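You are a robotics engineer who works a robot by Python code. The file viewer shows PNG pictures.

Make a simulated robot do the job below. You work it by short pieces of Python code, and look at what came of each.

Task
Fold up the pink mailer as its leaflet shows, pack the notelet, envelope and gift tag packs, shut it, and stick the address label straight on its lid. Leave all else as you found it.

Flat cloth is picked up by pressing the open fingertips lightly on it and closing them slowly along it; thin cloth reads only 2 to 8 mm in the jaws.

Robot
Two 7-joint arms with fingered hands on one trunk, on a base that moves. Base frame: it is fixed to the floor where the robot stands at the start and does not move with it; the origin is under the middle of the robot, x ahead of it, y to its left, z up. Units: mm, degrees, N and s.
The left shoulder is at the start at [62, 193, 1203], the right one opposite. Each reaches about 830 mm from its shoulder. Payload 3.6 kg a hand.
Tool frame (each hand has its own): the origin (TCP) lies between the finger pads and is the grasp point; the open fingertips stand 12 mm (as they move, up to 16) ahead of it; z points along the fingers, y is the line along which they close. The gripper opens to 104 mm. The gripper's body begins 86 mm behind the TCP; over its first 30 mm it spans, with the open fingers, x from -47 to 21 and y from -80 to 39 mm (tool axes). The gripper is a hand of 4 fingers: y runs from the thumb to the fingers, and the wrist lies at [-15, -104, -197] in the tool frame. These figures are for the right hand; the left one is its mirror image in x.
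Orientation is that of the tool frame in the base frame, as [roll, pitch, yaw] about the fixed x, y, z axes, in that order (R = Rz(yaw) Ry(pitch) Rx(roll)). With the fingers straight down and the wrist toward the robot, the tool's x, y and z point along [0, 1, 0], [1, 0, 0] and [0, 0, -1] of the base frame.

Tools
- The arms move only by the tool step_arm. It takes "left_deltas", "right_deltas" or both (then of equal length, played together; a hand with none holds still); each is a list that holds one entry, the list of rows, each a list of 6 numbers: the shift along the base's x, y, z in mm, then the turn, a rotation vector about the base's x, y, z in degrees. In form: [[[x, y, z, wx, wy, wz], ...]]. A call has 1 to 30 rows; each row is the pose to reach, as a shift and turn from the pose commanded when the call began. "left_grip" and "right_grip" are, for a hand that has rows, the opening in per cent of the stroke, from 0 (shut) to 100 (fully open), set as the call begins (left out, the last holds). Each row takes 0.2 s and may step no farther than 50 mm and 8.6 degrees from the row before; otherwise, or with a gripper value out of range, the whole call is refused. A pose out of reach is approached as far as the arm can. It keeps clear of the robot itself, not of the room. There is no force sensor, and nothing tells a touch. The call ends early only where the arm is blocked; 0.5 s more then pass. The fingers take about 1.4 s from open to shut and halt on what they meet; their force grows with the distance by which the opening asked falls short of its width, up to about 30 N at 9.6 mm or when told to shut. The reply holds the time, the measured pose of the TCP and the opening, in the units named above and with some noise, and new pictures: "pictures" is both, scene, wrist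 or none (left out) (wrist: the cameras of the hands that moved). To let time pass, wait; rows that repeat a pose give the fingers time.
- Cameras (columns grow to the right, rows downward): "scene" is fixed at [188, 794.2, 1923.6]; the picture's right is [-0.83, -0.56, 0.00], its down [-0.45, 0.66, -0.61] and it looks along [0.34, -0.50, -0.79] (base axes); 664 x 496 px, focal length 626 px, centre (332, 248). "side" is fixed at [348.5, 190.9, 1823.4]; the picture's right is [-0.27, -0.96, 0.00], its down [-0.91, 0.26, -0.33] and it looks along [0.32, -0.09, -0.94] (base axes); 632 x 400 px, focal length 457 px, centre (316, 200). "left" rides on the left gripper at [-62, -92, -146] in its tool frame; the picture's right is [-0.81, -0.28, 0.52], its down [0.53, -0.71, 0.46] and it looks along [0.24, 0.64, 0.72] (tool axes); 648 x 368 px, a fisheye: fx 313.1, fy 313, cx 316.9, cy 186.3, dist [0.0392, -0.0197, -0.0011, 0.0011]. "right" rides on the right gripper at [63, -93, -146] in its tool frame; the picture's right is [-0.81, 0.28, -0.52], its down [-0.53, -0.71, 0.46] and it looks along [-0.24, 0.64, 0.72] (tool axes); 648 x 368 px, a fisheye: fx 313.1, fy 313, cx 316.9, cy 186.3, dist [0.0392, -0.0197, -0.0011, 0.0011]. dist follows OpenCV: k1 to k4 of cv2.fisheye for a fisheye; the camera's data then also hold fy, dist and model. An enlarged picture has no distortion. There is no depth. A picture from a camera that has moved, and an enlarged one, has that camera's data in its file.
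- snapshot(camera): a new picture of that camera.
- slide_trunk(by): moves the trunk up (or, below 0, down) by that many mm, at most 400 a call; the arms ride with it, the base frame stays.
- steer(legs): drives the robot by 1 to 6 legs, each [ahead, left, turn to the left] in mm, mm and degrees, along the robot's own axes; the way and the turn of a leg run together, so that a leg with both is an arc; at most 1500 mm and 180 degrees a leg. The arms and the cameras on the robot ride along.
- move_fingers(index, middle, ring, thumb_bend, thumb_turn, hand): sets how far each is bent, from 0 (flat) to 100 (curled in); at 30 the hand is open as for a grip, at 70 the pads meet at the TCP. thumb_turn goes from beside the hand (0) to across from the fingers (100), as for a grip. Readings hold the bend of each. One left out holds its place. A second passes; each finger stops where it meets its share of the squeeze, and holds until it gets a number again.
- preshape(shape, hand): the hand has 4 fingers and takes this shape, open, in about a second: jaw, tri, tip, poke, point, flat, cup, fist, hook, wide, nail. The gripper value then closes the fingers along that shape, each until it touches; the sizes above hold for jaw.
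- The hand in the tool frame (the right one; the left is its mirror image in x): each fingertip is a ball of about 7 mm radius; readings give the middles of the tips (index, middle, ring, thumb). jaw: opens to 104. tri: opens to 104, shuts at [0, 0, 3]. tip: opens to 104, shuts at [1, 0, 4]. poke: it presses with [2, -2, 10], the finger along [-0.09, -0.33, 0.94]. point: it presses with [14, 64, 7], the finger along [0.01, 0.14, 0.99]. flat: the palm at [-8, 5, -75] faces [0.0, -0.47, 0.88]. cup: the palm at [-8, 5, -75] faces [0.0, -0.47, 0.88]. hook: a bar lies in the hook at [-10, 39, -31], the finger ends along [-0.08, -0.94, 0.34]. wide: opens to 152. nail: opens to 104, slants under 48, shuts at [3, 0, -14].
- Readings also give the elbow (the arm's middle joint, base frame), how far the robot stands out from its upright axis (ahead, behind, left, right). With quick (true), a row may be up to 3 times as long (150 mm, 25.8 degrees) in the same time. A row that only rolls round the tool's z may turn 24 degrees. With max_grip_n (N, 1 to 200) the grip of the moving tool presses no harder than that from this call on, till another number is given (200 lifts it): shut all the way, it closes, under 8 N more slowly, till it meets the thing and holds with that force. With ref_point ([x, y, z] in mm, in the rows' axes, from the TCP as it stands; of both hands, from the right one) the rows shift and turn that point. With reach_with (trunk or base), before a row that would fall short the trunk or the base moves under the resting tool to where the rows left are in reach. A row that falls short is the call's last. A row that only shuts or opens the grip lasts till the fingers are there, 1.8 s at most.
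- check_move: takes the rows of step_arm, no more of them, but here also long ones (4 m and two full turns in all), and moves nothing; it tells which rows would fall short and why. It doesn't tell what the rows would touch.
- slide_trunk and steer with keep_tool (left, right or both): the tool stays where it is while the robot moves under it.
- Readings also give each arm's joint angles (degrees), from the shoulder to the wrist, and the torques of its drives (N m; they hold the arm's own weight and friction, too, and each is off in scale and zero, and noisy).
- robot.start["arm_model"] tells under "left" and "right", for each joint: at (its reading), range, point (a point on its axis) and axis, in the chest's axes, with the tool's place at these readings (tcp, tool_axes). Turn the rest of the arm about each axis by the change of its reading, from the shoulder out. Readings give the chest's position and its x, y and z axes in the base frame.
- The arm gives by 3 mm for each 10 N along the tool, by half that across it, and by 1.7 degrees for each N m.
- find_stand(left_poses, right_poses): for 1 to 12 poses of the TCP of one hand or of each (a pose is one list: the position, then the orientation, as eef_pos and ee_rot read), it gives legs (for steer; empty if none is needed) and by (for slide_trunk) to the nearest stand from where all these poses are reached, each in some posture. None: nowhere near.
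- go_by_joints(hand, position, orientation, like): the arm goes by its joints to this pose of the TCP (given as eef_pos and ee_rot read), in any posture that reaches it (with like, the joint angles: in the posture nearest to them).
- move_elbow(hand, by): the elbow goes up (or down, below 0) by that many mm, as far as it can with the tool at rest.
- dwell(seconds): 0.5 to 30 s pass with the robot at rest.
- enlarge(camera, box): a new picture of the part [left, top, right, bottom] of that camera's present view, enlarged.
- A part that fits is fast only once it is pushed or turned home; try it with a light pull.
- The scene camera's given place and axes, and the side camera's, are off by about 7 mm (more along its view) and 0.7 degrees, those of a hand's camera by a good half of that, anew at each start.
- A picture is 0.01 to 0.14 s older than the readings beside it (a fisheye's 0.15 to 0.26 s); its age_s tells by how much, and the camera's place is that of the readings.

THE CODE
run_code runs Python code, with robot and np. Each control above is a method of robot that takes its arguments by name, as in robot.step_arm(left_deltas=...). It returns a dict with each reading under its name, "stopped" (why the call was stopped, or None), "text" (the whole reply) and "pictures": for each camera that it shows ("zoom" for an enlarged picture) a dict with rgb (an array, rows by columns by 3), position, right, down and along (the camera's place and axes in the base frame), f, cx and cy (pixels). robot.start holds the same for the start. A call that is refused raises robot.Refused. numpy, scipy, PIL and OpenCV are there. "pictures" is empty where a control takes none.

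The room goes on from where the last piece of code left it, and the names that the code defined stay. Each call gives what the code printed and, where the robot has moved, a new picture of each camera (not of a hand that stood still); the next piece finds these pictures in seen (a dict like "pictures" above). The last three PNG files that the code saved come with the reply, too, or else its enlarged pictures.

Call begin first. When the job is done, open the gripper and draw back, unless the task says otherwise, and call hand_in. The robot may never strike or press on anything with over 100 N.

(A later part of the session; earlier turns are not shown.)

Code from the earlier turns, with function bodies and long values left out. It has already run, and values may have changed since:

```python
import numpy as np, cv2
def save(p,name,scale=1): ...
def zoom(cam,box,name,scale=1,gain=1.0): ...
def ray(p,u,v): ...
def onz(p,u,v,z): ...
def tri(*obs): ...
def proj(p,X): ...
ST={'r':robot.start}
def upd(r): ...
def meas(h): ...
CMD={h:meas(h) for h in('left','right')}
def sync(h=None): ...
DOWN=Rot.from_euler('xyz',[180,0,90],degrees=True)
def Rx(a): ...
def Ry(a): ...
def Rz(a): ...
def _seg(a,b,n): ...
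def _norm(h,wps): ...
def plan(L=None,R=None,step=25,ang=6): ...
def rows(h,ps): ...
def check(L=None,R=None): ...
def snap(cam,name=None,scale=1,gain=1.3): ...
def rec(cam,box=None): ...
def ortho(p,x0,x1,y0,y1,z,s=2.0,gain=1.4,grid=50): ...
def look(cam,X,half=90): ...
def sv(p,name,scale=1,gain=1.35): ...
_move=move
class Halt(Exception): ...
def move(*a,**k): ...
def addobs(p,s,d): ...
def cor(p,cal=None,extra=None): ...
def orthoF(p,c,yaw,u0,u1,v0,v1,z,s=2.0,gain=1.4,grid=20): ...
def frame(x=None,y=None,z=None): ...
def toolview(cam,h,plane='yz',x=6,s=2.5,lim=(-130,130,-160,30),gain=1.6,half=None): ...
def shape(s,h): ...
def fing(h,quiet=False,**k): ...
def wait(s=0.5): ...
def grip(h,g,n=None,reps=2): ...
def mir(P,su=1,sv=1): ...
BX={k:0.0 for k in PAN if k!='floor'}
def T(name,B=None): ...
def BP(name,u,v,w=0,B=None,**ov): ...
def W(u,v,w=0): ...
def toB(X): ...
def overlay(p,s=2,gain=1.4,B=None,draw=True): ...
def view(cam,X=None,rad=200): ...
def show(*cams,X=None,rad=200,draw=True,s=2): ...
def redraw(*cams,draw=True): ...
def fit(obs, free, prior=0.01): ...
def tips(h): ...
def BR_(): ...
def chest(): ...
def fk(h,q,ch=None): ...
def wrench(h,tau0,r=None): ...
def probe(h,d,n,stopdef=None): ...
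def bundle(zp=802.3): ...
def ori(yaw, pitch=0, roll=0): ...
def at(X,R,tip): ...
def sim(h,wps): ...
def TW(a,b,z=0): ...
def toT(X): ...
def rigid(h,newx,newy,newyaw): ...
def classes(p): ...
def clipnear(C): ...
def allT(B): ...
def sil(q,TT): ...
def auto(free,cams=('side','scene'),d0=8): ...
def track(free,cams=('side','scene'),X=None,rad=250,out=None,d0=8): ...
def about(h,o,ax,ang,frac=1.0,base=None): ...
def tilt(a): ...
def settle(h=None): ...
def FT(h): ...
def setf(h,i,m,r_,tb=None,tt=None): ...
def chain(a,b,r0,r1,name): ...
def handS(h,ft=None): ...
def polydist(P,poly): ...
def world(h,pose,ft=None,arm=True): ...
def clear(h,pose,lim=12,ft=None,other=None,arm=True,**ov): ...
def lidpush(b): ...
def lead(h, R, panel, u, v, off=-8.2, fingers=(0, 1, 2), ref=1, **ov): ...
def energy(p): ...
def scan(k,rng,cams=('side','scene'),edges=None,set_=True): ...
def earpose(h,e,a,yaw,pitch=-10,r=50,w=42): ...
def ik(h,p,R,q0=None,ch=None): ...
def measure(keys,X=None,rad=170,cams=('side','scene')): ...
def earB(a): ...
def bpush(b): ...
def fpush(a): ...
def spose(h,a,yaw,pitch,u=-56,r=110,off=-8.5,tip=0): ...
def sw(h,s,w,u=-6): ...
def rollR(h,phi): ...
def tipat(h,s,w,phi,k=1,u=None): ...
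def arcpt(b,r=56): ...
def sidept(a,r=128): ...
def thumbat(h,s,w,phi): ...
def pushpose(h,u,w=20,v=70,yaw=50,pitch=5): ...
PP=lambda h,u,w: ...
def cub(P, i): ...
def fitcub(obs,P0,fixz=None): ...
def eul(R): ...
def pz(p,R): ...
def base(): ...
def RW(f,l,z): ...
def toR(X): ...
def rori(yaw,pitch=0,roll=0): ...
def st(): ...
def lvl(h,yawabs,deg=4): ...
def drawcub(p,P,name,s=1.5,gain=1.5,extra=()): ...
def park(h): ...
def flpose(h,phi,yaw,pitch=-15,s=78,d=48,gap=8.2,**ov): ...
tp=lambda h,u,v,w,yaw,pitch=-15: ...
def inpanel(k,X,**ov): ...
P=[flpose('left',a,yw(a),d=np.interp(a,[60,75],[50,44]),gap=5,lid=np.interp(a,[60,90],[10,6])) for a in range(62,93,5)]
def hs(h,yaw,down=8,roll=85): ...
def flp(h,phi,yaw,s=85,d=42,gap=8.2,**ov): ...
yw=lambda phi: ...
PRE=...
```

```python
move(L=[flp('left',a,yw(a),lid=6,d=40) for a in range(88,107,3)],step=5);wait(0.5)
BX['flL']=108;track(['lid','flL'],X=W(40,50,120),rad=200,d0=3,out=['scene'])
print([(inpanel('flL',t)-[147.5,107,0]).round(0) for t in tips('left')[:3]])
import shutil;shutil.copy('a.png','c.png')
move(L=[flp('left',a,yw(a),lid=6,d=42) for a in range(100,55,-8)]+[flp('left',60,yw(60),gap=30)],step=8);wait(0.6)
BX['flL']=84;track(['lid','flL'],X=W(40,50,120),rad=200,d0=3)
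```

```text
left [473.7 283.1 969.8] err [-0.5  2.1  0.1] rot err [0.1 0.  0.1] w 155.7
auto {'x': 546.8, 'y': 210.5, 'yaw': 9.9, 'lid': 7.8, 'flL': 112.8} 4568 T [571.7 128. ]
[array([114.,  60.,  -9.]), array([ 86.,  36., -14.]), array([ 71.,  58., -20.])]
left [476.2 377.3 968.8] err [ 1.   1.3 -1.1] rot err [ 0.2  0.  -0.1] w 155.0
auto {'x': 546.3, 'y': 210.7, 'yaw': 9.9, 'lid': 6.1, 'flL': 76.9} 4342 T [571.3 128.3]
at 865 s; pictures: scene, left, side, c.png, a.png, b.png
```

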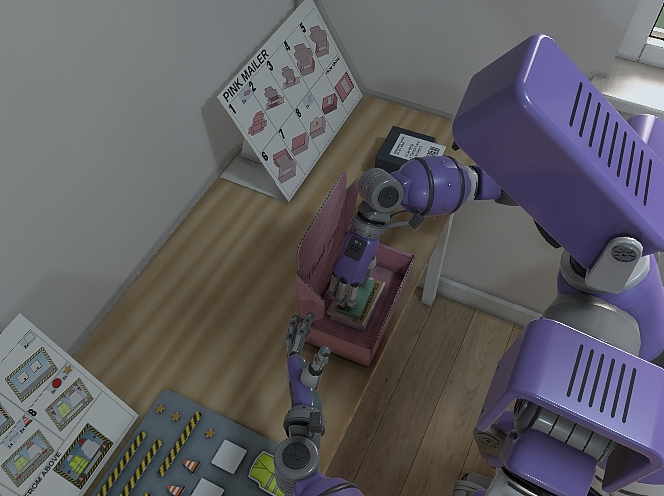

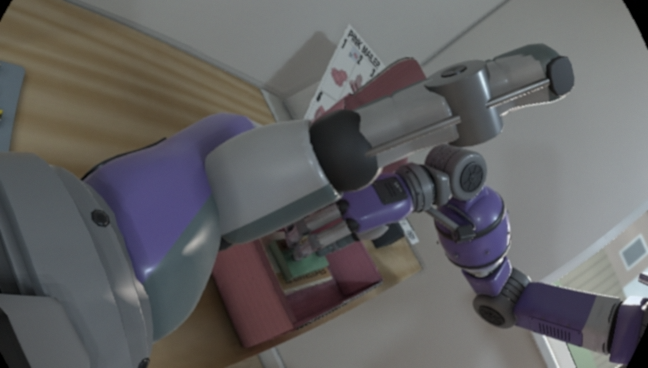

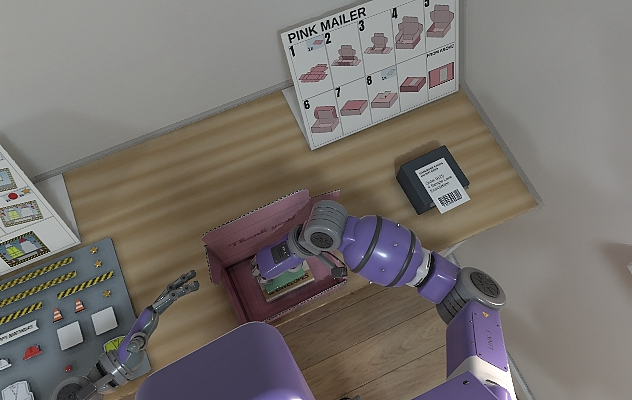

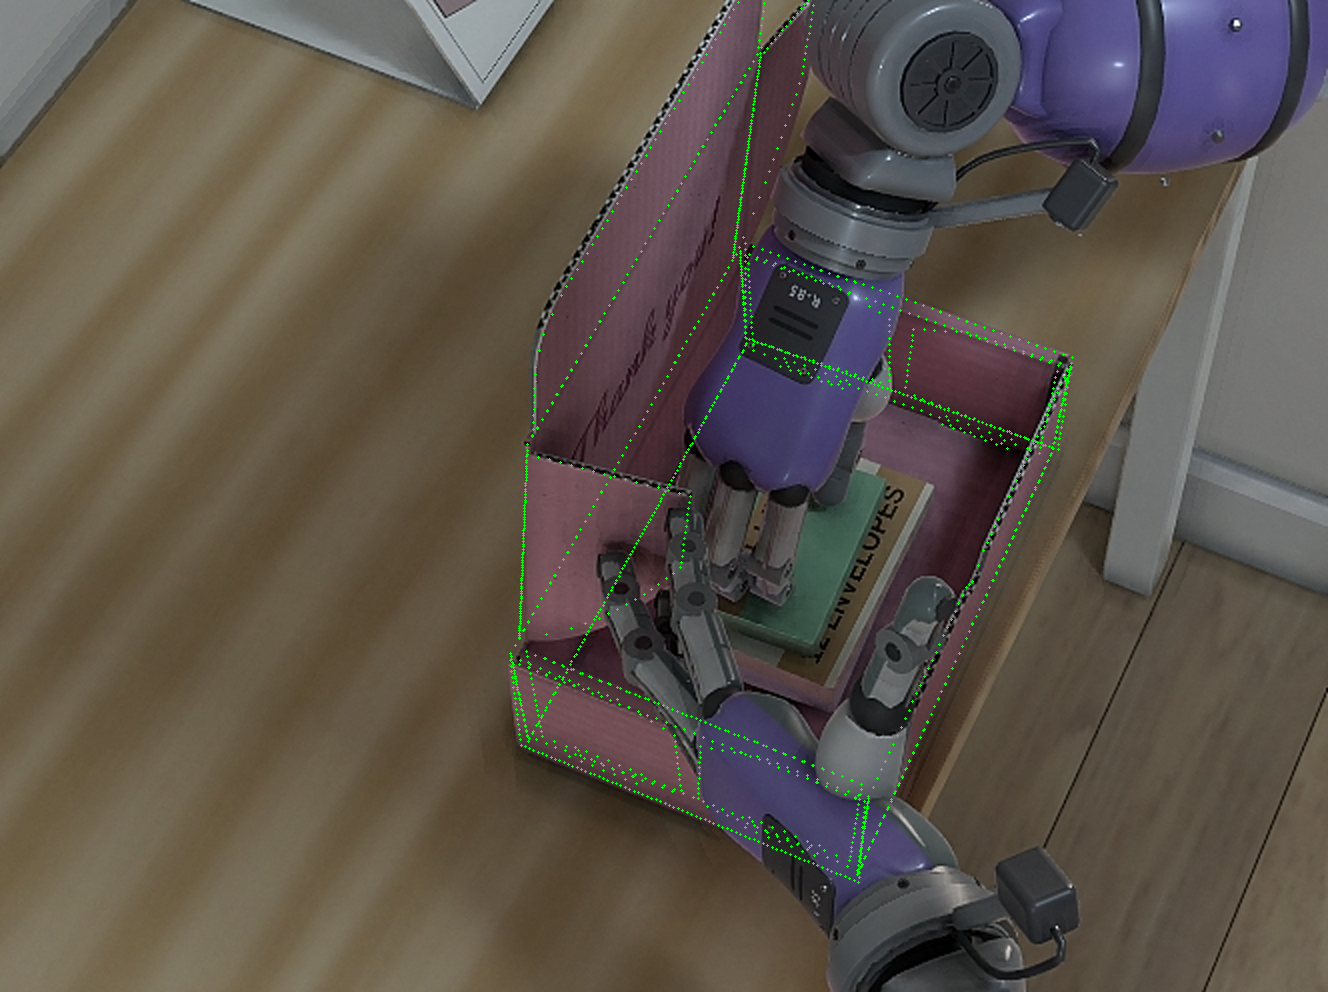

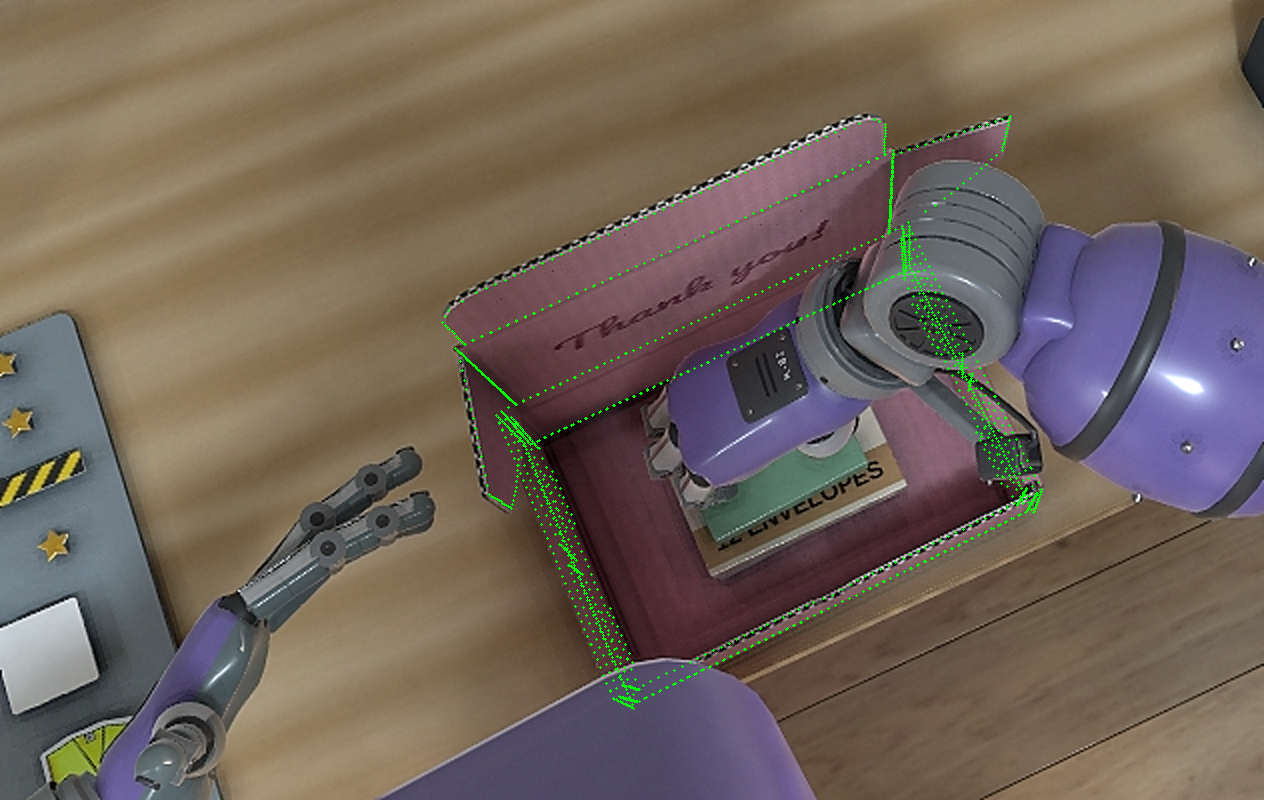

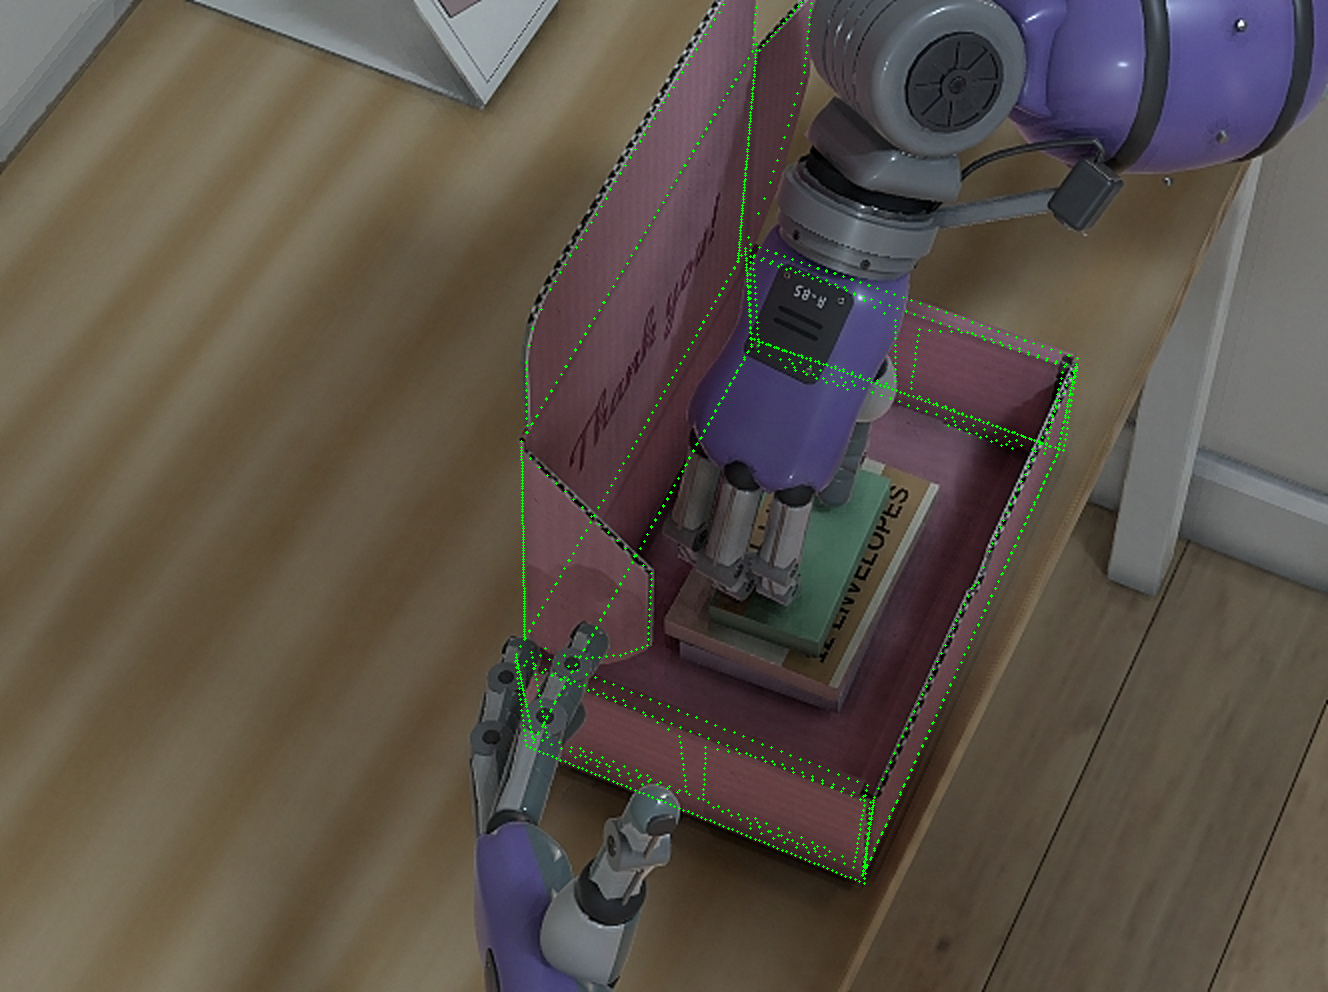

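```python
p0,R0=CMD['right']
move(R=[(p0+[0,0,20],R0)],step=6)
move(R=[(W(-15,-15,125),ori(80)),(W(-50,-170,170),ori(75))],step=20)
move(L=[(W(-70,215,170),hs('left',50,20,45)),(W(-60,190,150),ori(-45))],step=20)
grip('left',22,200,6);shape('jaw','left');grip('left',22,200,4)
setf('right',10,9,17,0,0)
track(['lid','flL'],X=W(40,0,120),rad=220,d0=2,out=['side'])
HL=(W(0,-2,50),ori(-45))
for z in(70,0): clear('left',(HL[0]+[0,0,z],HL[1]),lim=30)
print([toB(HL[1].apply(t)+HL[0]).round(0) for t in FT('left')])
ywr=lambda phi: np.interp(phi,[-20,0,36,90,125],[94,92,72,42,30])
for phi,ld in((-20,6),(0,6),(20,12),(36,15),(60,12),(90,7),(113,7)):
    print(phi,end=' ');clear('right',flp('right',phi,ywr(phi),s=78,d=40,lid=ld),lim=15,other=HL,flR=max(phi,0),lid=ld)
sim('right',[flp('right',phi,ywr(phi),s=78,d=40) for phi in(-20,0,36,60,90,113)]);st()
```

```text
right [548.1 208.2 868.3] err [ 0.2 -0.1  0.3] rot err [-0.1 -0.1  0.1] w 37.0
right [526.2  34.8 971.6] err [0.  0.1 0.1] rot err [0.1 0.1 0. ] w 37.2
left [452.6 388.8 951.4] err [-2.   1.2 -0.1] rot err [-0.  -0.2  0. ] w 155.4
left w 21.3 [61.0, 61.0, 61.0, 62.0, 100.0] [[-5.3, 17.9, 3.4], [11.5, 18.0, 4.1], [26.7, 18.8, 0.1], [0.4, -18.4, 3.3]] 
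jaw [36.0, 36.0, 37.0, 35.0, 98.0] [[-6.1, 51.8, 4.3], [10.7, 51.3, 4.0], [27.3, 50.9, 0.9], [0.3, -51.7, 3.2]] 91.0
left w 21.7 [62.0, 61.0, 61.0, 62.0, 100.0] [[-5.6, 18.1, 4.0], [11.4, 18.9, 3.8], [27.6, 19.0, 1.2], [0.7, -19.4, 3.2]] 
right [10.0, 9.0, 17.0, 0.0, 7.0] [[9.7, 86.2, -13.4], [-10.7, 93.7, -7.6], [-29.4, 77.9, -7.3], [106.3, -46.9, -88.6]]
auto {'x': 546.1, 'y': 210.7, 'yaw': 9.5, 'lid': 5.9, 'flL': 76.4} 5855 T [571.1 128.4]
lid:ring1 18 | lid:ring2 18 | lid:palm 21 | tuck:palm 23 | lid:ring3 27 | tuck:ring1 28 | lid:middle1 28 | lid:middle2 28
lid:ring1 22 | lid:ring2 22 | lid:palm 25 | B:ring1 25 | B:ring2 25 | B:ring3 30
[array([  9., -19.,  46.]), array([21., -7., 46.]), array([33.,  4., 49.]), array([-13.,  12.,  47.])]
-20 IK 30 flR:ring3 5 | flR:index3 13 | flR:ring2 13 | flR:middle3 13
0 IK 20 flR:ring3 -8 | flR:index3 -0 | flR:middle3 0 | flR:ring2 1 | flR:index2 3 | flR:middle2 4
20 flR:ring3 -8 | flR:middle3 -0 | flR:index3 3 | flR:ring2 4 | flR:middle2 8 | flR:index2 8
36 flR:ring3 -6 | flR:middle3 0 | flR:index3 4 | flR:ring2 6 | flR:middle2 10 | flR:index2 11
60 flR:ring3 -2 | flR:middle3 0 | flR:index3 3 | flR:ring2 12 | flR:middle2 13 | flR:index2 13
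90 flR:middle3 -0 | flR:index3 3 | flR:ring3 4 | flR:index2 15
113 flR:middle3 -0 | flR:index3 4 | flR:ring3 8
[  92.   37.  -95.   18.  164. -115.  -36.] 30.1 elbow [ 459.2  -89.9 1113.5] wrist [ 717.8 -172.4 1012.6]
[  91.   39.  -93.   21.  164. -115.  -36.] 19.9 elbow [ 452.7 -100.8 1110.4] wrist [ 709.6 -181.4 1003.9]
[ 71.  64. -70.  67. 164. -83. -27.] 0.0 elbow [ 354.3 -211.4 1110.5] wrist [ 615.1 -193.5  986. ]
[ 40.  72. -42.  90. 164. -61. -25.] 0.0 elbow [ 285.5 -245.2 1109.3] wrist [ 537.7 -175.6  985.2]
[  4.  70. -11. 112. 164. -33. -26.] 0.0 elbow [ 220.9 -255.6 1098.8] wrist [ 453.4 -126.2  984.7]
[ -1.  66.  -9. 121. 163. -18. -28.] 0.0 elbow [ 202.3 -250.5 1083.4] wrist [420.6 -87.8 984.7]
base T [136. 194.] [106.5, 212.2, 8.7] chest [  37.    4. 1222.] pitch 23.9 out [448.0, 260.0, 523.0, 554.0] travel [-443.0, 93.0] 
   left tcp T [505. 318. 951.] elbow T [ 307.  648. 1079.]
   right tcp T [526. -42. 971.] elbow T [ 268. -278. 1105.]
at 883 s; pictures: scene, right, left, side, a.png
```

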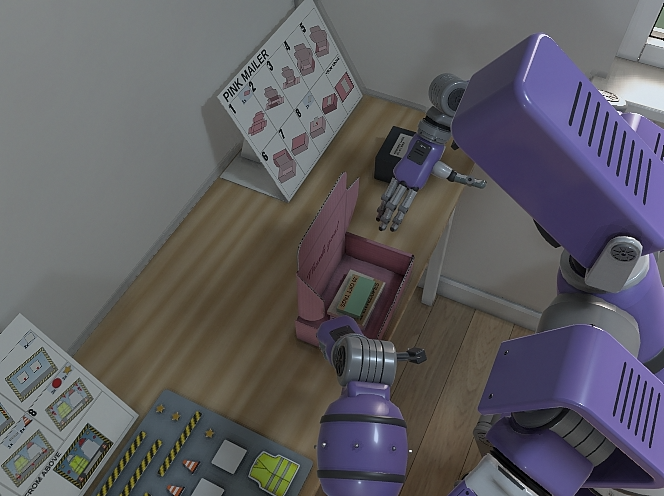

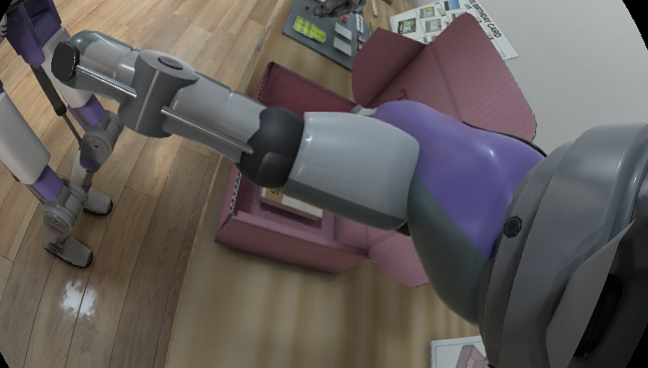

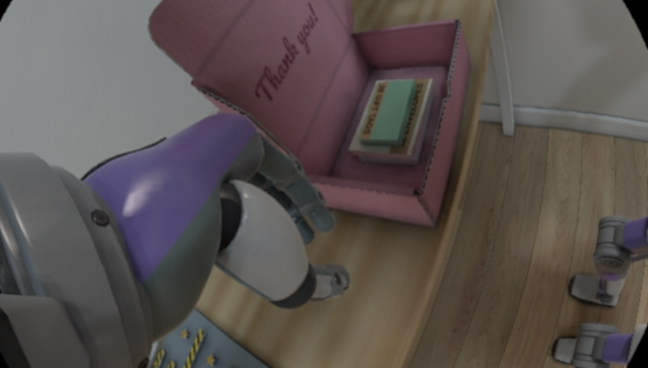

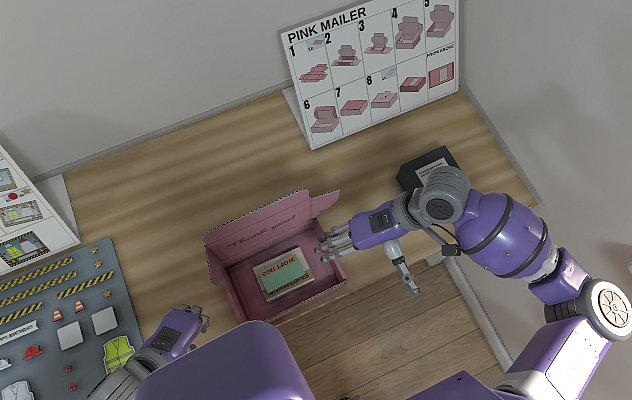

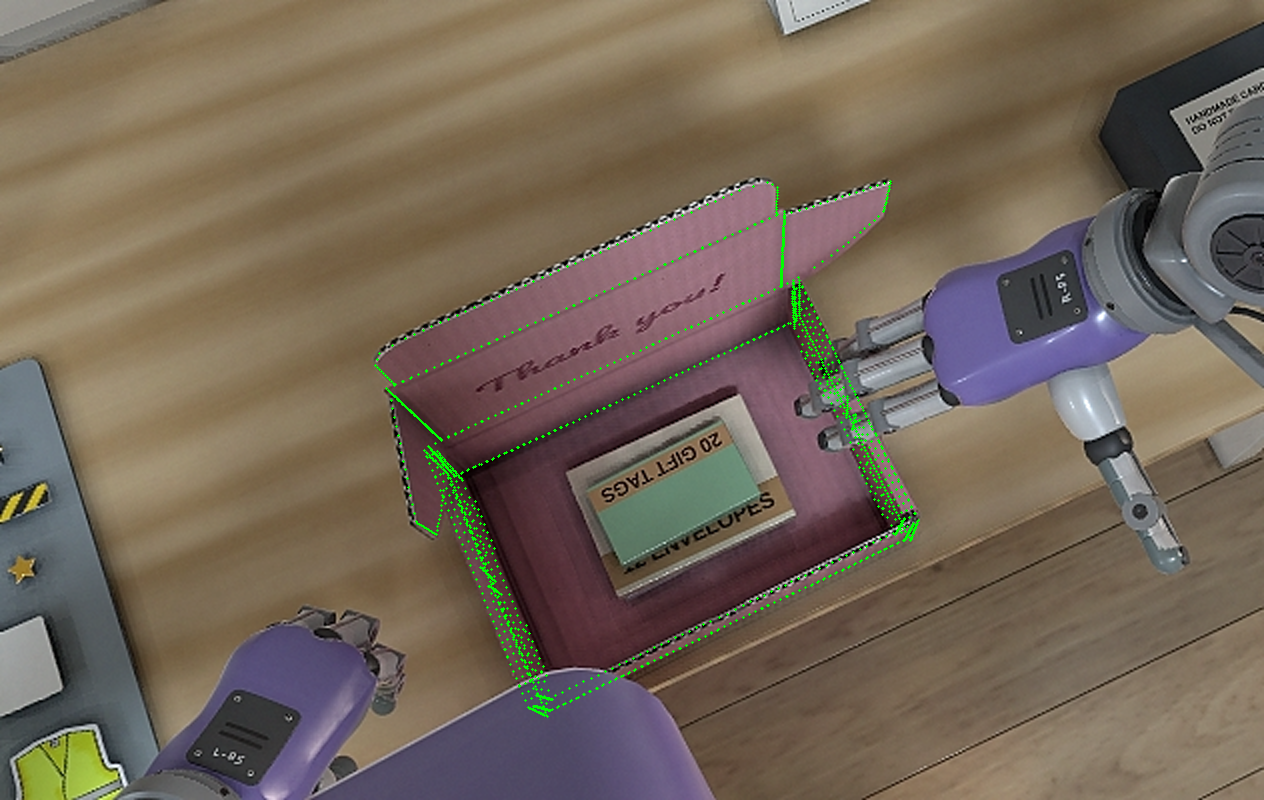

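```python
move(R=[(W(-30,-260,170),ori(75))],step=20)
upd(robot.move_elbow(hand='right',by=-70));print(ST['r']['right_elbow'])
upd(robot.steer(legs=[[45,-35,0]],keep_tool='both'));sync();st()
def flp(h,phi,yaw,s=85,d=42,gap=8.2,roll=85,k_=1,**ov):
    k='flL' if h=='left' else 'flR';sg=1 if h=='left' else -1
    return at(BP(k,147.5+s,sg*(107+d),-gap,**{k:phi},**ov),hs(h,yaw,8,roll),FT(h)[k_])
FR=lambda phi,ld=6,**k: flp('right',phi,ywr(phi),s=80,d=39,roll=78,lid=ld,**k)
for phi,ld in((-25,6),(0,6),(20,12),(36,15),(60,12),(90,7),(113,7)):
    print(phi,end=' ');clear('right',FR(phi,ld),lim=15,other=HL,flR=max(phi,0),lid=ld)
PRE=[at(W(30,-215,165),hs('right',80,8,40),FT('right')[1]),at(W(95,-205,155),hs('right',92,8,78),FT('right')[1]),FR(-25)]
for w in PRE: clear('right',w,lim=30)
sim('right',PRE+[FR(phi) for phi in(0,36,60,90,113)]);r=check(R=PRE+[FR(phi) for phi in(0,36,60,90,113)])
```

```text
right [559.2 -50.7 970.6] err [-0.5 -0.  -0.9] rot err [ 0.1  0.2 -0. ] w 165.5
[301.8, -212.1, 1055.5]
base T [148. 187.] [119.0, 207.0, 8.6] chest [  40.    0. 1221.] pitch 24.1 out [452.0, 260.0, 534.0, 540.0] travel [-442.0, 94.0] 
   left tcp T [504. 318. 952.] elbow T [ 306.  649. 1092.]
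   right tcp T [ 543. -131.  971.] elbow T [ 269. -265. 1049.]
-25 IK 17 flR:ring3 10 | flR:index3 13
0 IK 6 flR:ring3 -6 | flR:index3 -3 | flR:middle3 0 | flR:index2 0 | flR:ring2 2 | flR:middle2 4
20 flR:ring3 -6 | flR:middle3 0 | flR:index3 0 | flR:ring2 5 | flR:index2 6 | flR:middle2 8
36 flR:ring3 -4 | flR:middle3 0 | flR:index3 2 | flR:ring2 8 | flR:index2 9 | flR:middle2 10
60 flR:middle3 0 | flR:ring3 1 | flR:index3 1 | flR:index2 11 | flR:middle2 13 | flR:ring2 13
90 flR:middle3 -0 | flR:index3 1 | flR:ring3 6 | flR:index2 13
113 flR:middle3 -0 | flR:index3 3 | flR:ring3 10
free
IK 34 
IK 17 flR:ring3 10 | flR:index3 13 | flR:middle3 16 | flR:index2 17 | flR:ring2 18 | flR:middle2 21 | flR:index1 27
[  49.   45.    3.   60.  109. -114.  -52.] 0.0 elbow [ 354.5 -175.6 1025.4] wrist [ 630.2 -264.2 1022.6]
[  93.   43.  -97.   20.  164. -115.  -46.] 34.2 elbow [ 461.3 -130.  1122.7] wrist [ 713.7 -232.9 1024.9]
[  93.   36.  -96.   19.  164. -115.  -43.] 16.9 elbow [ 475.9  -94.8 1112. ] wrist [ 736.1 -167.5 1007.8]
[  91.   39.  -94.   23.  164. -115.  -43.] 6.1 elbow [ 468.  -108.8 1108.9] wrist [ 726.1 -179.   998. ]
[ 71.  67. -72.  74. 164. -78. -34.] 0.0 elbow [ 358.8 -230.8 1119.6] wrist [ 615.5 -192.2  991.4]
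[ 38.  74. -41.  95. 164. -56. -32.] 0.0 elbow [ 293.4 -259.8 1119.1] wrist [ 538.5 -174.6  990.6]
[ -1.  72.  -8. 116. 164. -29. -34.] 0.0 elbow [ 231.8 -268.3 1108.1] wrist [ 454.5 -125.7  990.1]
[ -4.  67.  -8. 125. 163. -15. -35.] 0.0 elbow [ 214.3 -262.7 1091. ] wrist [421.7 -87.8 990.1]
right hand would fall short: row 2, 3, 4 (row 2: joint 6 at its end (1 is at the shoulder); short by 34.0 mm and 19.0 degrees; another posture of the arm reaches the last pose; with reach_with the robot looks for a place from which the rows are in reach)
right fingertips at the last pose, as now bent (base frame): [[590.0, 118.0, 972.0], [599.0, 118.0, 950.0], [583.0, 113.0, 933.0], [462.0, 53.0, 1083.0]]
at 887 s; pictures: scene, right, side
```

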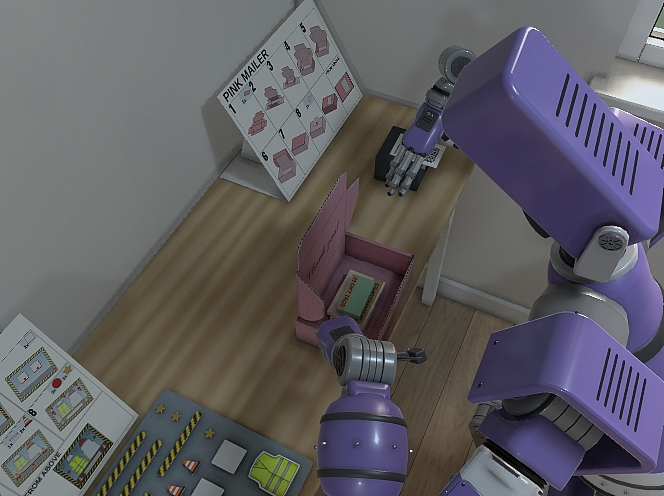

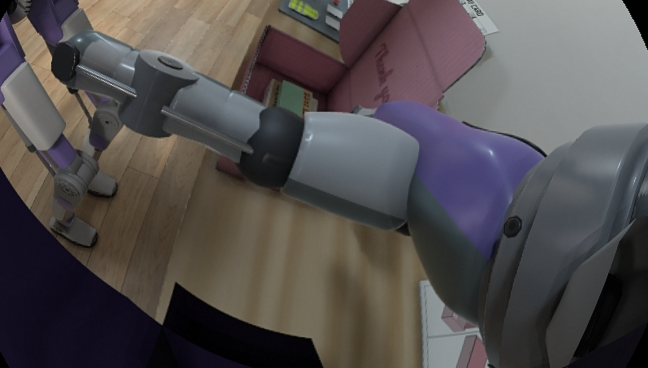

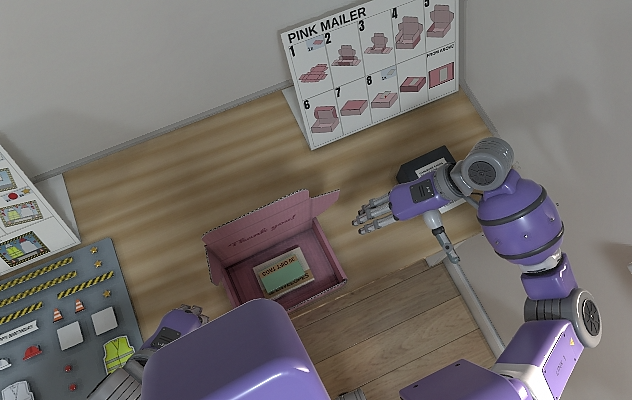

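```python
move(R=[(TW(490,-150,985),ori(50,-10))],L=[(TW(460,345,960),ori(-45))],step=20);st()
upd(robot.steer(legs=[[70,-15,0]]));sync();st()
ywr=lambda phi: np.interp(phi,[-20,0,36,90,125],[88,87,70,42,30])
for phi,ld in((-25,6),(0,6),(20,12),(36,15),(60,12),(90,7),(113,7)):
    print(phi,end=' ');clear('right',FR(phi,ld),lim=15,other=HL,flR=max(phi,0),lid=ld)
PRE=[at(W(30,-215,165),hs('right',65,8,40),FT('right')[1]),at(W(88,-195,155),hs('right',80,8,75),FT('right')[1]),FR(-25)]
for w in PRE: clear('right',w,lim=30)
sim('right',PRE+[FR(phi) for phi in(0,36,60,90,113)]);r=check(R=PRE+[FR(phi) for phi in(0,36,60,90,113)])
WL=[(W(-50,100,140),ori(-45)),(W(-8,0,120),ori(-45)),(W(-3,2,65),ori(-45))]
for w in WL: clear('left',w,lim=30)
sim('left',WL);r=check(L=WL)
```

```text
left [451.4 388.7 952. ] err [ 47. -20.  -8.] rot err [-0.  -0.2  0.3] w 21.7
right [546.  -55.9 974.7] err [ 39.3  20.6 -10.3] rot err [-7.4  2.2 19.8] w 165.5
base T [148. 187.] [118.9, 207.0, 8.6] chest [  40.    1. 1220.] pitch 24.1 out [448.0, 260.0, 534.0, 545.0] travel [-442.0, 94.0] 
   left tcp T [504. 318. 952.] elbow T [ 306.  653. 1092.]
   right tcp T [ 532. -135.  975.] elbow T [ 248. -269. 1047.]
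base T [218. 172.] [190.1, 202.5, 8.6] chest [  41.    0. 1220.] pitch 24.2 out [448.0, 260.0, 534.0, 545.0] travel [-442.0, 94.0] 
   left tcp T [575. 304. 952.] elbow T [ 373.  638. 1096.]
   right tcp T [ 604. -150.  974.] elbow T [ 320. -282. 1046.]
-25 flR:ring3 8 | flR:index3 12 | flR:index2 15 | flR:ring2 15
0 flR:ring3 -8 | flR:index3 -3 | flR:index2 -1 | flR:middle3 0 | flR:ring2 0 | flR:middle2 3
20 flR:ring3 -6 | flR:index3 -0 | flR:middle3 0 | flR:ring2 4 | flR:index2 5 | flR:middle2 7
36 flR:ring3 -4 | flR:middle3 0 | flR:index3 1 | flR:ring2 7 | flR:index2 8 | flR:middle2 9
60 flR:middle3 0 | flR:ring3 0 | flR:index3 1 | flR:index2 10 | flR:middle2 12 | flR:ring2 13
90 flR:middle3 -0 | flR:index3 1 | flR:ring3 6 | flR:index2 13
113 flR:middle3 -0 | flR:index3 3 | flR:ring3 10
free
flR:middle3 21 | flR:index3 25
flR:ring3 9 | flR:index3 13 | flR:index2 15 | flR:ring2 15 | flR:middle3 16 | flR:middle2 19 | flR:index1 23 | flR:middle1 27 | flR:ring1 30
[ 10.  41.  30.  97. 115. -97. -38.] 0.0 elbow [ 279.7 -197.4  987.3] wrist [ 560.2 -260.  1022.6]
[  43.   41.    6.   67.  115. -115.  -13.] 0.0 elbow [ 409.5 -168.2 1000.1] wrist [ 690.7 -237.1  997.4]
[  51.   38.   -6.   64.  115. -115.  -11.] 0.0 elbow [ 441.6 -144.5 1002.8] wrist [ 729.5 -174.   993.6]
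[  46.   39.   -3.   69.  117. -114.  -10.] 0.0 elbow [ 422.6 -155.8  998. ] wrist [ 710.6 -184.7  992.7]
[ 21.  36.  16.  95. 116. -98.  -1.] 0.0 elbow [ 319.  -165.1  963.3] wrist [ 606.  -191.6  991.3]
[  7.  28.  25. 111. 112. -87.   5.] 0.0 elbow [ 248.6 -144.2  947.2] wrist [ 533.4 -173.1  990.6]
[ -5.  15.  29. 127. 101. -75.  10.] 0.0 elbow [171.4 -91.9 939.4] wrist [ 454.4 -125.7  990.1]
[ -9.   7.  26. 135.  92. -68.  12.] 0.0 elbow [138.4 -53.5 941. ] wrist [421.7 -87.8 990. ]
every row is in reach
right fingertips at the last pose, as now bent (base frame): [[589.0, 118.0, 972.0], [597.0, 118.0, 951.0], [582.0, 113.0, 933.0], [460.0, 53.0, 1083.0]]
IK 29 flL:ring1 22 | flL:ring2 24 | flL:ring3 25
lid:ring1 26 | lid:ring2 26 | lid:palm 29
lid:ring1 24 | lid:ring2 24 | lid:palm 27
[  36.   14.  -23.  144.   34. -114.    4.] 29.0 elbow [296.  477.9 917.8] wrist [ 449.2  374.2 1140.4]
[  38.    5.  -41.  135.   14. -104.    8.] 0.0 elbow [315.8 426.7 914.8] wrist [ 461.9  282.2 1118.7]
[ 33.  10. -42. 129.  12. -91.   6.] 0.0 elbow [282.5 445.6 908.2] wrist [ 466.5  285.  1063.7]
left hand would fall short: row 1, 2 (row 1: joint 4 at its end (1 is at the shoulder); short by 94.0 mm and 0.0 degrees; another posture of the arm reaches the last pose; with reach_with the robot looks for a place from which the rows are in reach)
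left fingertips at the last pose, as now bent (base frame): [[554.0, 197.0, 862.0], [564.0, 210.0, 862.0], [574.0, 224.0, 865.0], [527.0, 223.0, 863.0]]
at 889 s; pictures: scene, right, left, side
```

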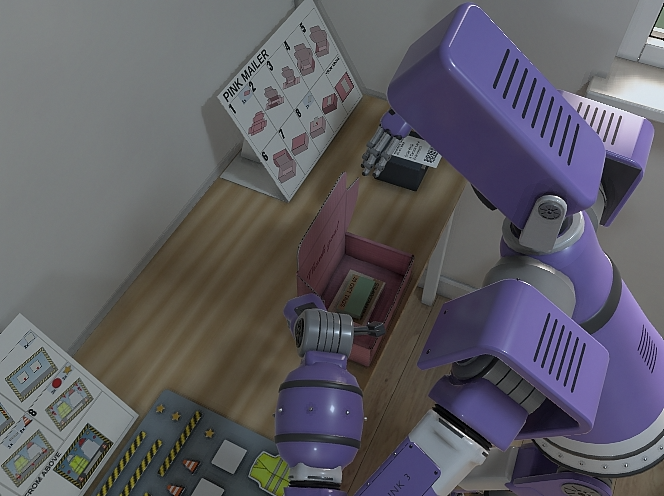

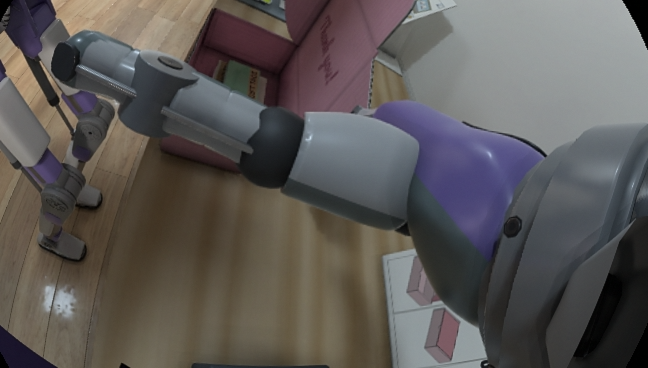

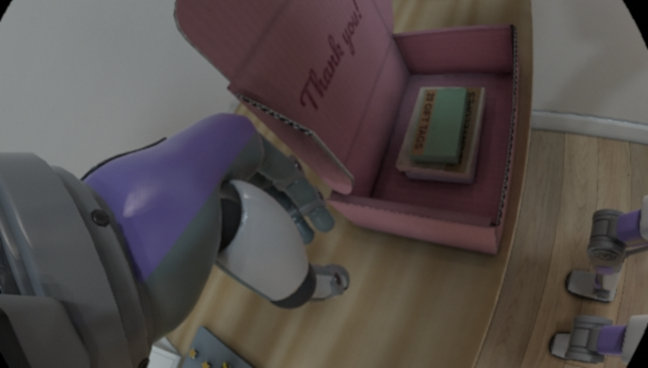

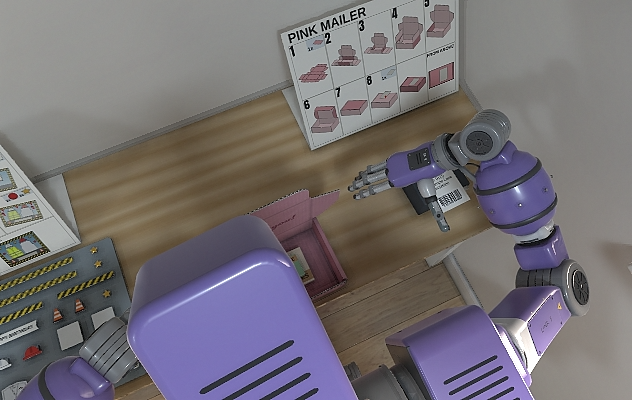

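```python
def move(*a,**k):
    ok=_move(*a,**k);t=ST['r']['text']
    if ok and 'short' in t.lower():
        print('SHORT:',[l for l in t.split('\n') if 'short' in l.lower()]);sync();raise Halt()
    if not ok: raise Halt()
WL=[(W(-5,200,110),ori(-62)),(W(-45,170,98),ori(-82)),(W(-48,100,96),ori(-82)),(W(-35,15,95),ori(-62)),(W(-5,3,70),ori(-45))]
for w in WL: clear('left',w,lim=30)
sim('left',WL);r=check(L=WL)
print(ST['r']['text'][:600])
```

```text
free
flL:ring1 22 | flL:ring2 22 | flL:palm 27
SL:thumb3 13 | brL:thumb3 13 | flL:palm 13 | inL:thumb3 14 | eFL:thumb3 16 | F:index3 26 | brL:middle3 27 | brL:ring3 27 | inL:middle3 27
free
lid:ring1 26 | lid:ring2 26 | lid:palm 28
[ 51.  72. -45. 137.  69. -54.  -4.] 0.0 elbow [ 247.3  699.3 1116.9] wrist [ 456.3  499.1 1108.7]
[ 53.  67. -49. 137.  76. -58. -23.] 0.0 elbow [ 262.3  689.8 1095.5] wrist [ 456.4  475.  1096.7]
[ 57.  51. -54. 138.  64. -68. -10.] 0.0 elbow [ 314.   646.4 1040. ] wrist [ 465.1  405.5 1094.7]
[ 55.  30. -59. 136.  36. -83.  18.] 0.0 elbow [356.8 556.4 976.3] wrist [ 457.4  311.7 1093.7]
[ 51.  24. -60. 130.  21. -85.  29.] 0.0 elbow [350.2 526.5 955.8] wrist [ 464.4  285.7 1068.7]
every row is in reach
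left fingertips at the last pose, as now bent (base frame): [[551.0, 197.0, 867.0], [562.0, 211.0, 867.0], [572.0, 224.0, 870.0], [525.0, 224.0, 868.0]]
time_s: 889.1
left_eef_pos: [524.5, 384.8, 952.1]
left_ee_rot: [179.9, 0.0, 54.9]
left_width: 21.7
left_shape: jaw
left_bend: [62.0, 61.0, 61.0, 62.0, 100.0]
left_fingertips: [[-5.6, 18.1, 4.0], [11.4, 18.9, 3.8], [27.6, 19.0, 1.2], [0.7, -19.4, 3.2]]
left_joint angles: [56.6, 64.1, -43.2, 143.9, 55.5, -68.9, 25.2]
left_joint torques: [5.85, 6.51, 4.34, 1.27, -0.36, 0.82, -0.01]
left_elbow: [275.8, 685.5, 1095.6]
right_eef_pos: [619.1, -59.8, 974.3]
right_ee_rot: [177.8, 0.3, 169.5]
right_width: 165.5
right_shape: fingers
right_bend: [10.0, 9.0, 17.0, 0.0, 7.0]
right_fingertips: [[9.7, 86.2, -
at 889 s; pictures: scene, side
```

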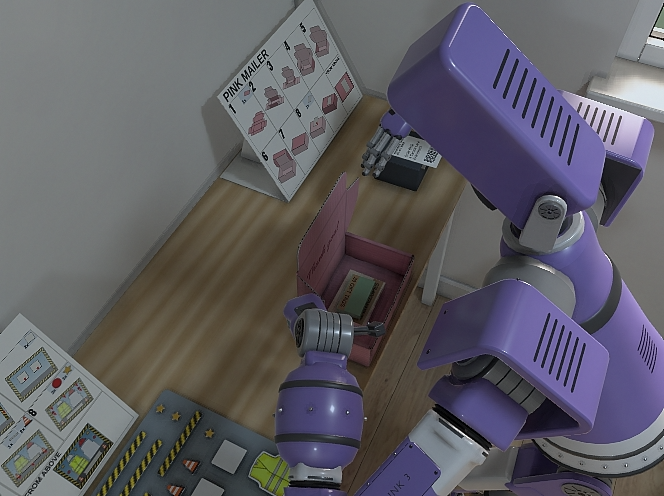

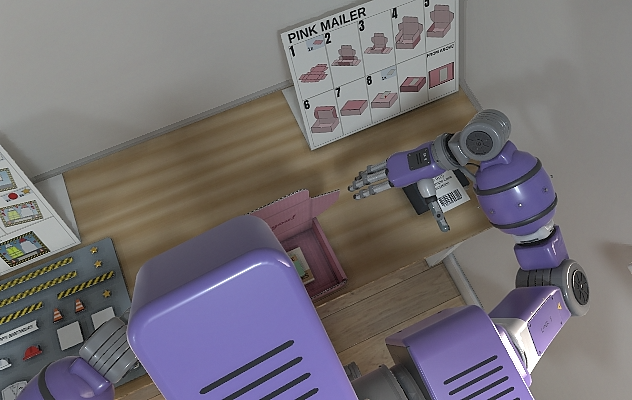

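```python
move(L=WL,step=15,ang=5)
move(L=[(W(-5,3,58),ori(-45)),(W(-5,3,47.5),ori(-45))],step=4);wait(0.5)
print([toB(t).round(0) for t in tips('left')])
move(R=PRE,step=18,ang=5);wait(0.5);st()
show('side','scene',X=W(50,-70,130),rad=190)
```

```text
left [540.2 211.5 870. ] err [-0.5 -1.4 -1.5] rot err [ 0.  -0.  -0.3] w 21.7
left [540.4 213.1 855.5] err [-0.3  0.2  6.5] rot err [ 0.  -0.1 -0.5] w 23.8
[array([  4., -14.,  50.]), array([15., -3., 51.]), array([28.,  9., 53.]), array([-18.,  18.,  51.])]
right [610.9  14.7 961.2] err [-0.8  1.3  0.2] rot err [0.  0.3 0.3] w 165.5
base T [218. 172.] [190.5, 202.5, 8.6] chest [  41.    1. 1220.] pitch 24.1 out [523.0, 260.0, 373.0, 519.0] travel [-442.0, 94.0] 
   left tcp T [566. 129. 854.] elbow T [423. 480. 956.]
   right tcp T [606. -75. 961.] elbow T [ 412. -233. 1027.]
at 902 s; pictures: scene, right, left, side, a.png, b.png
```

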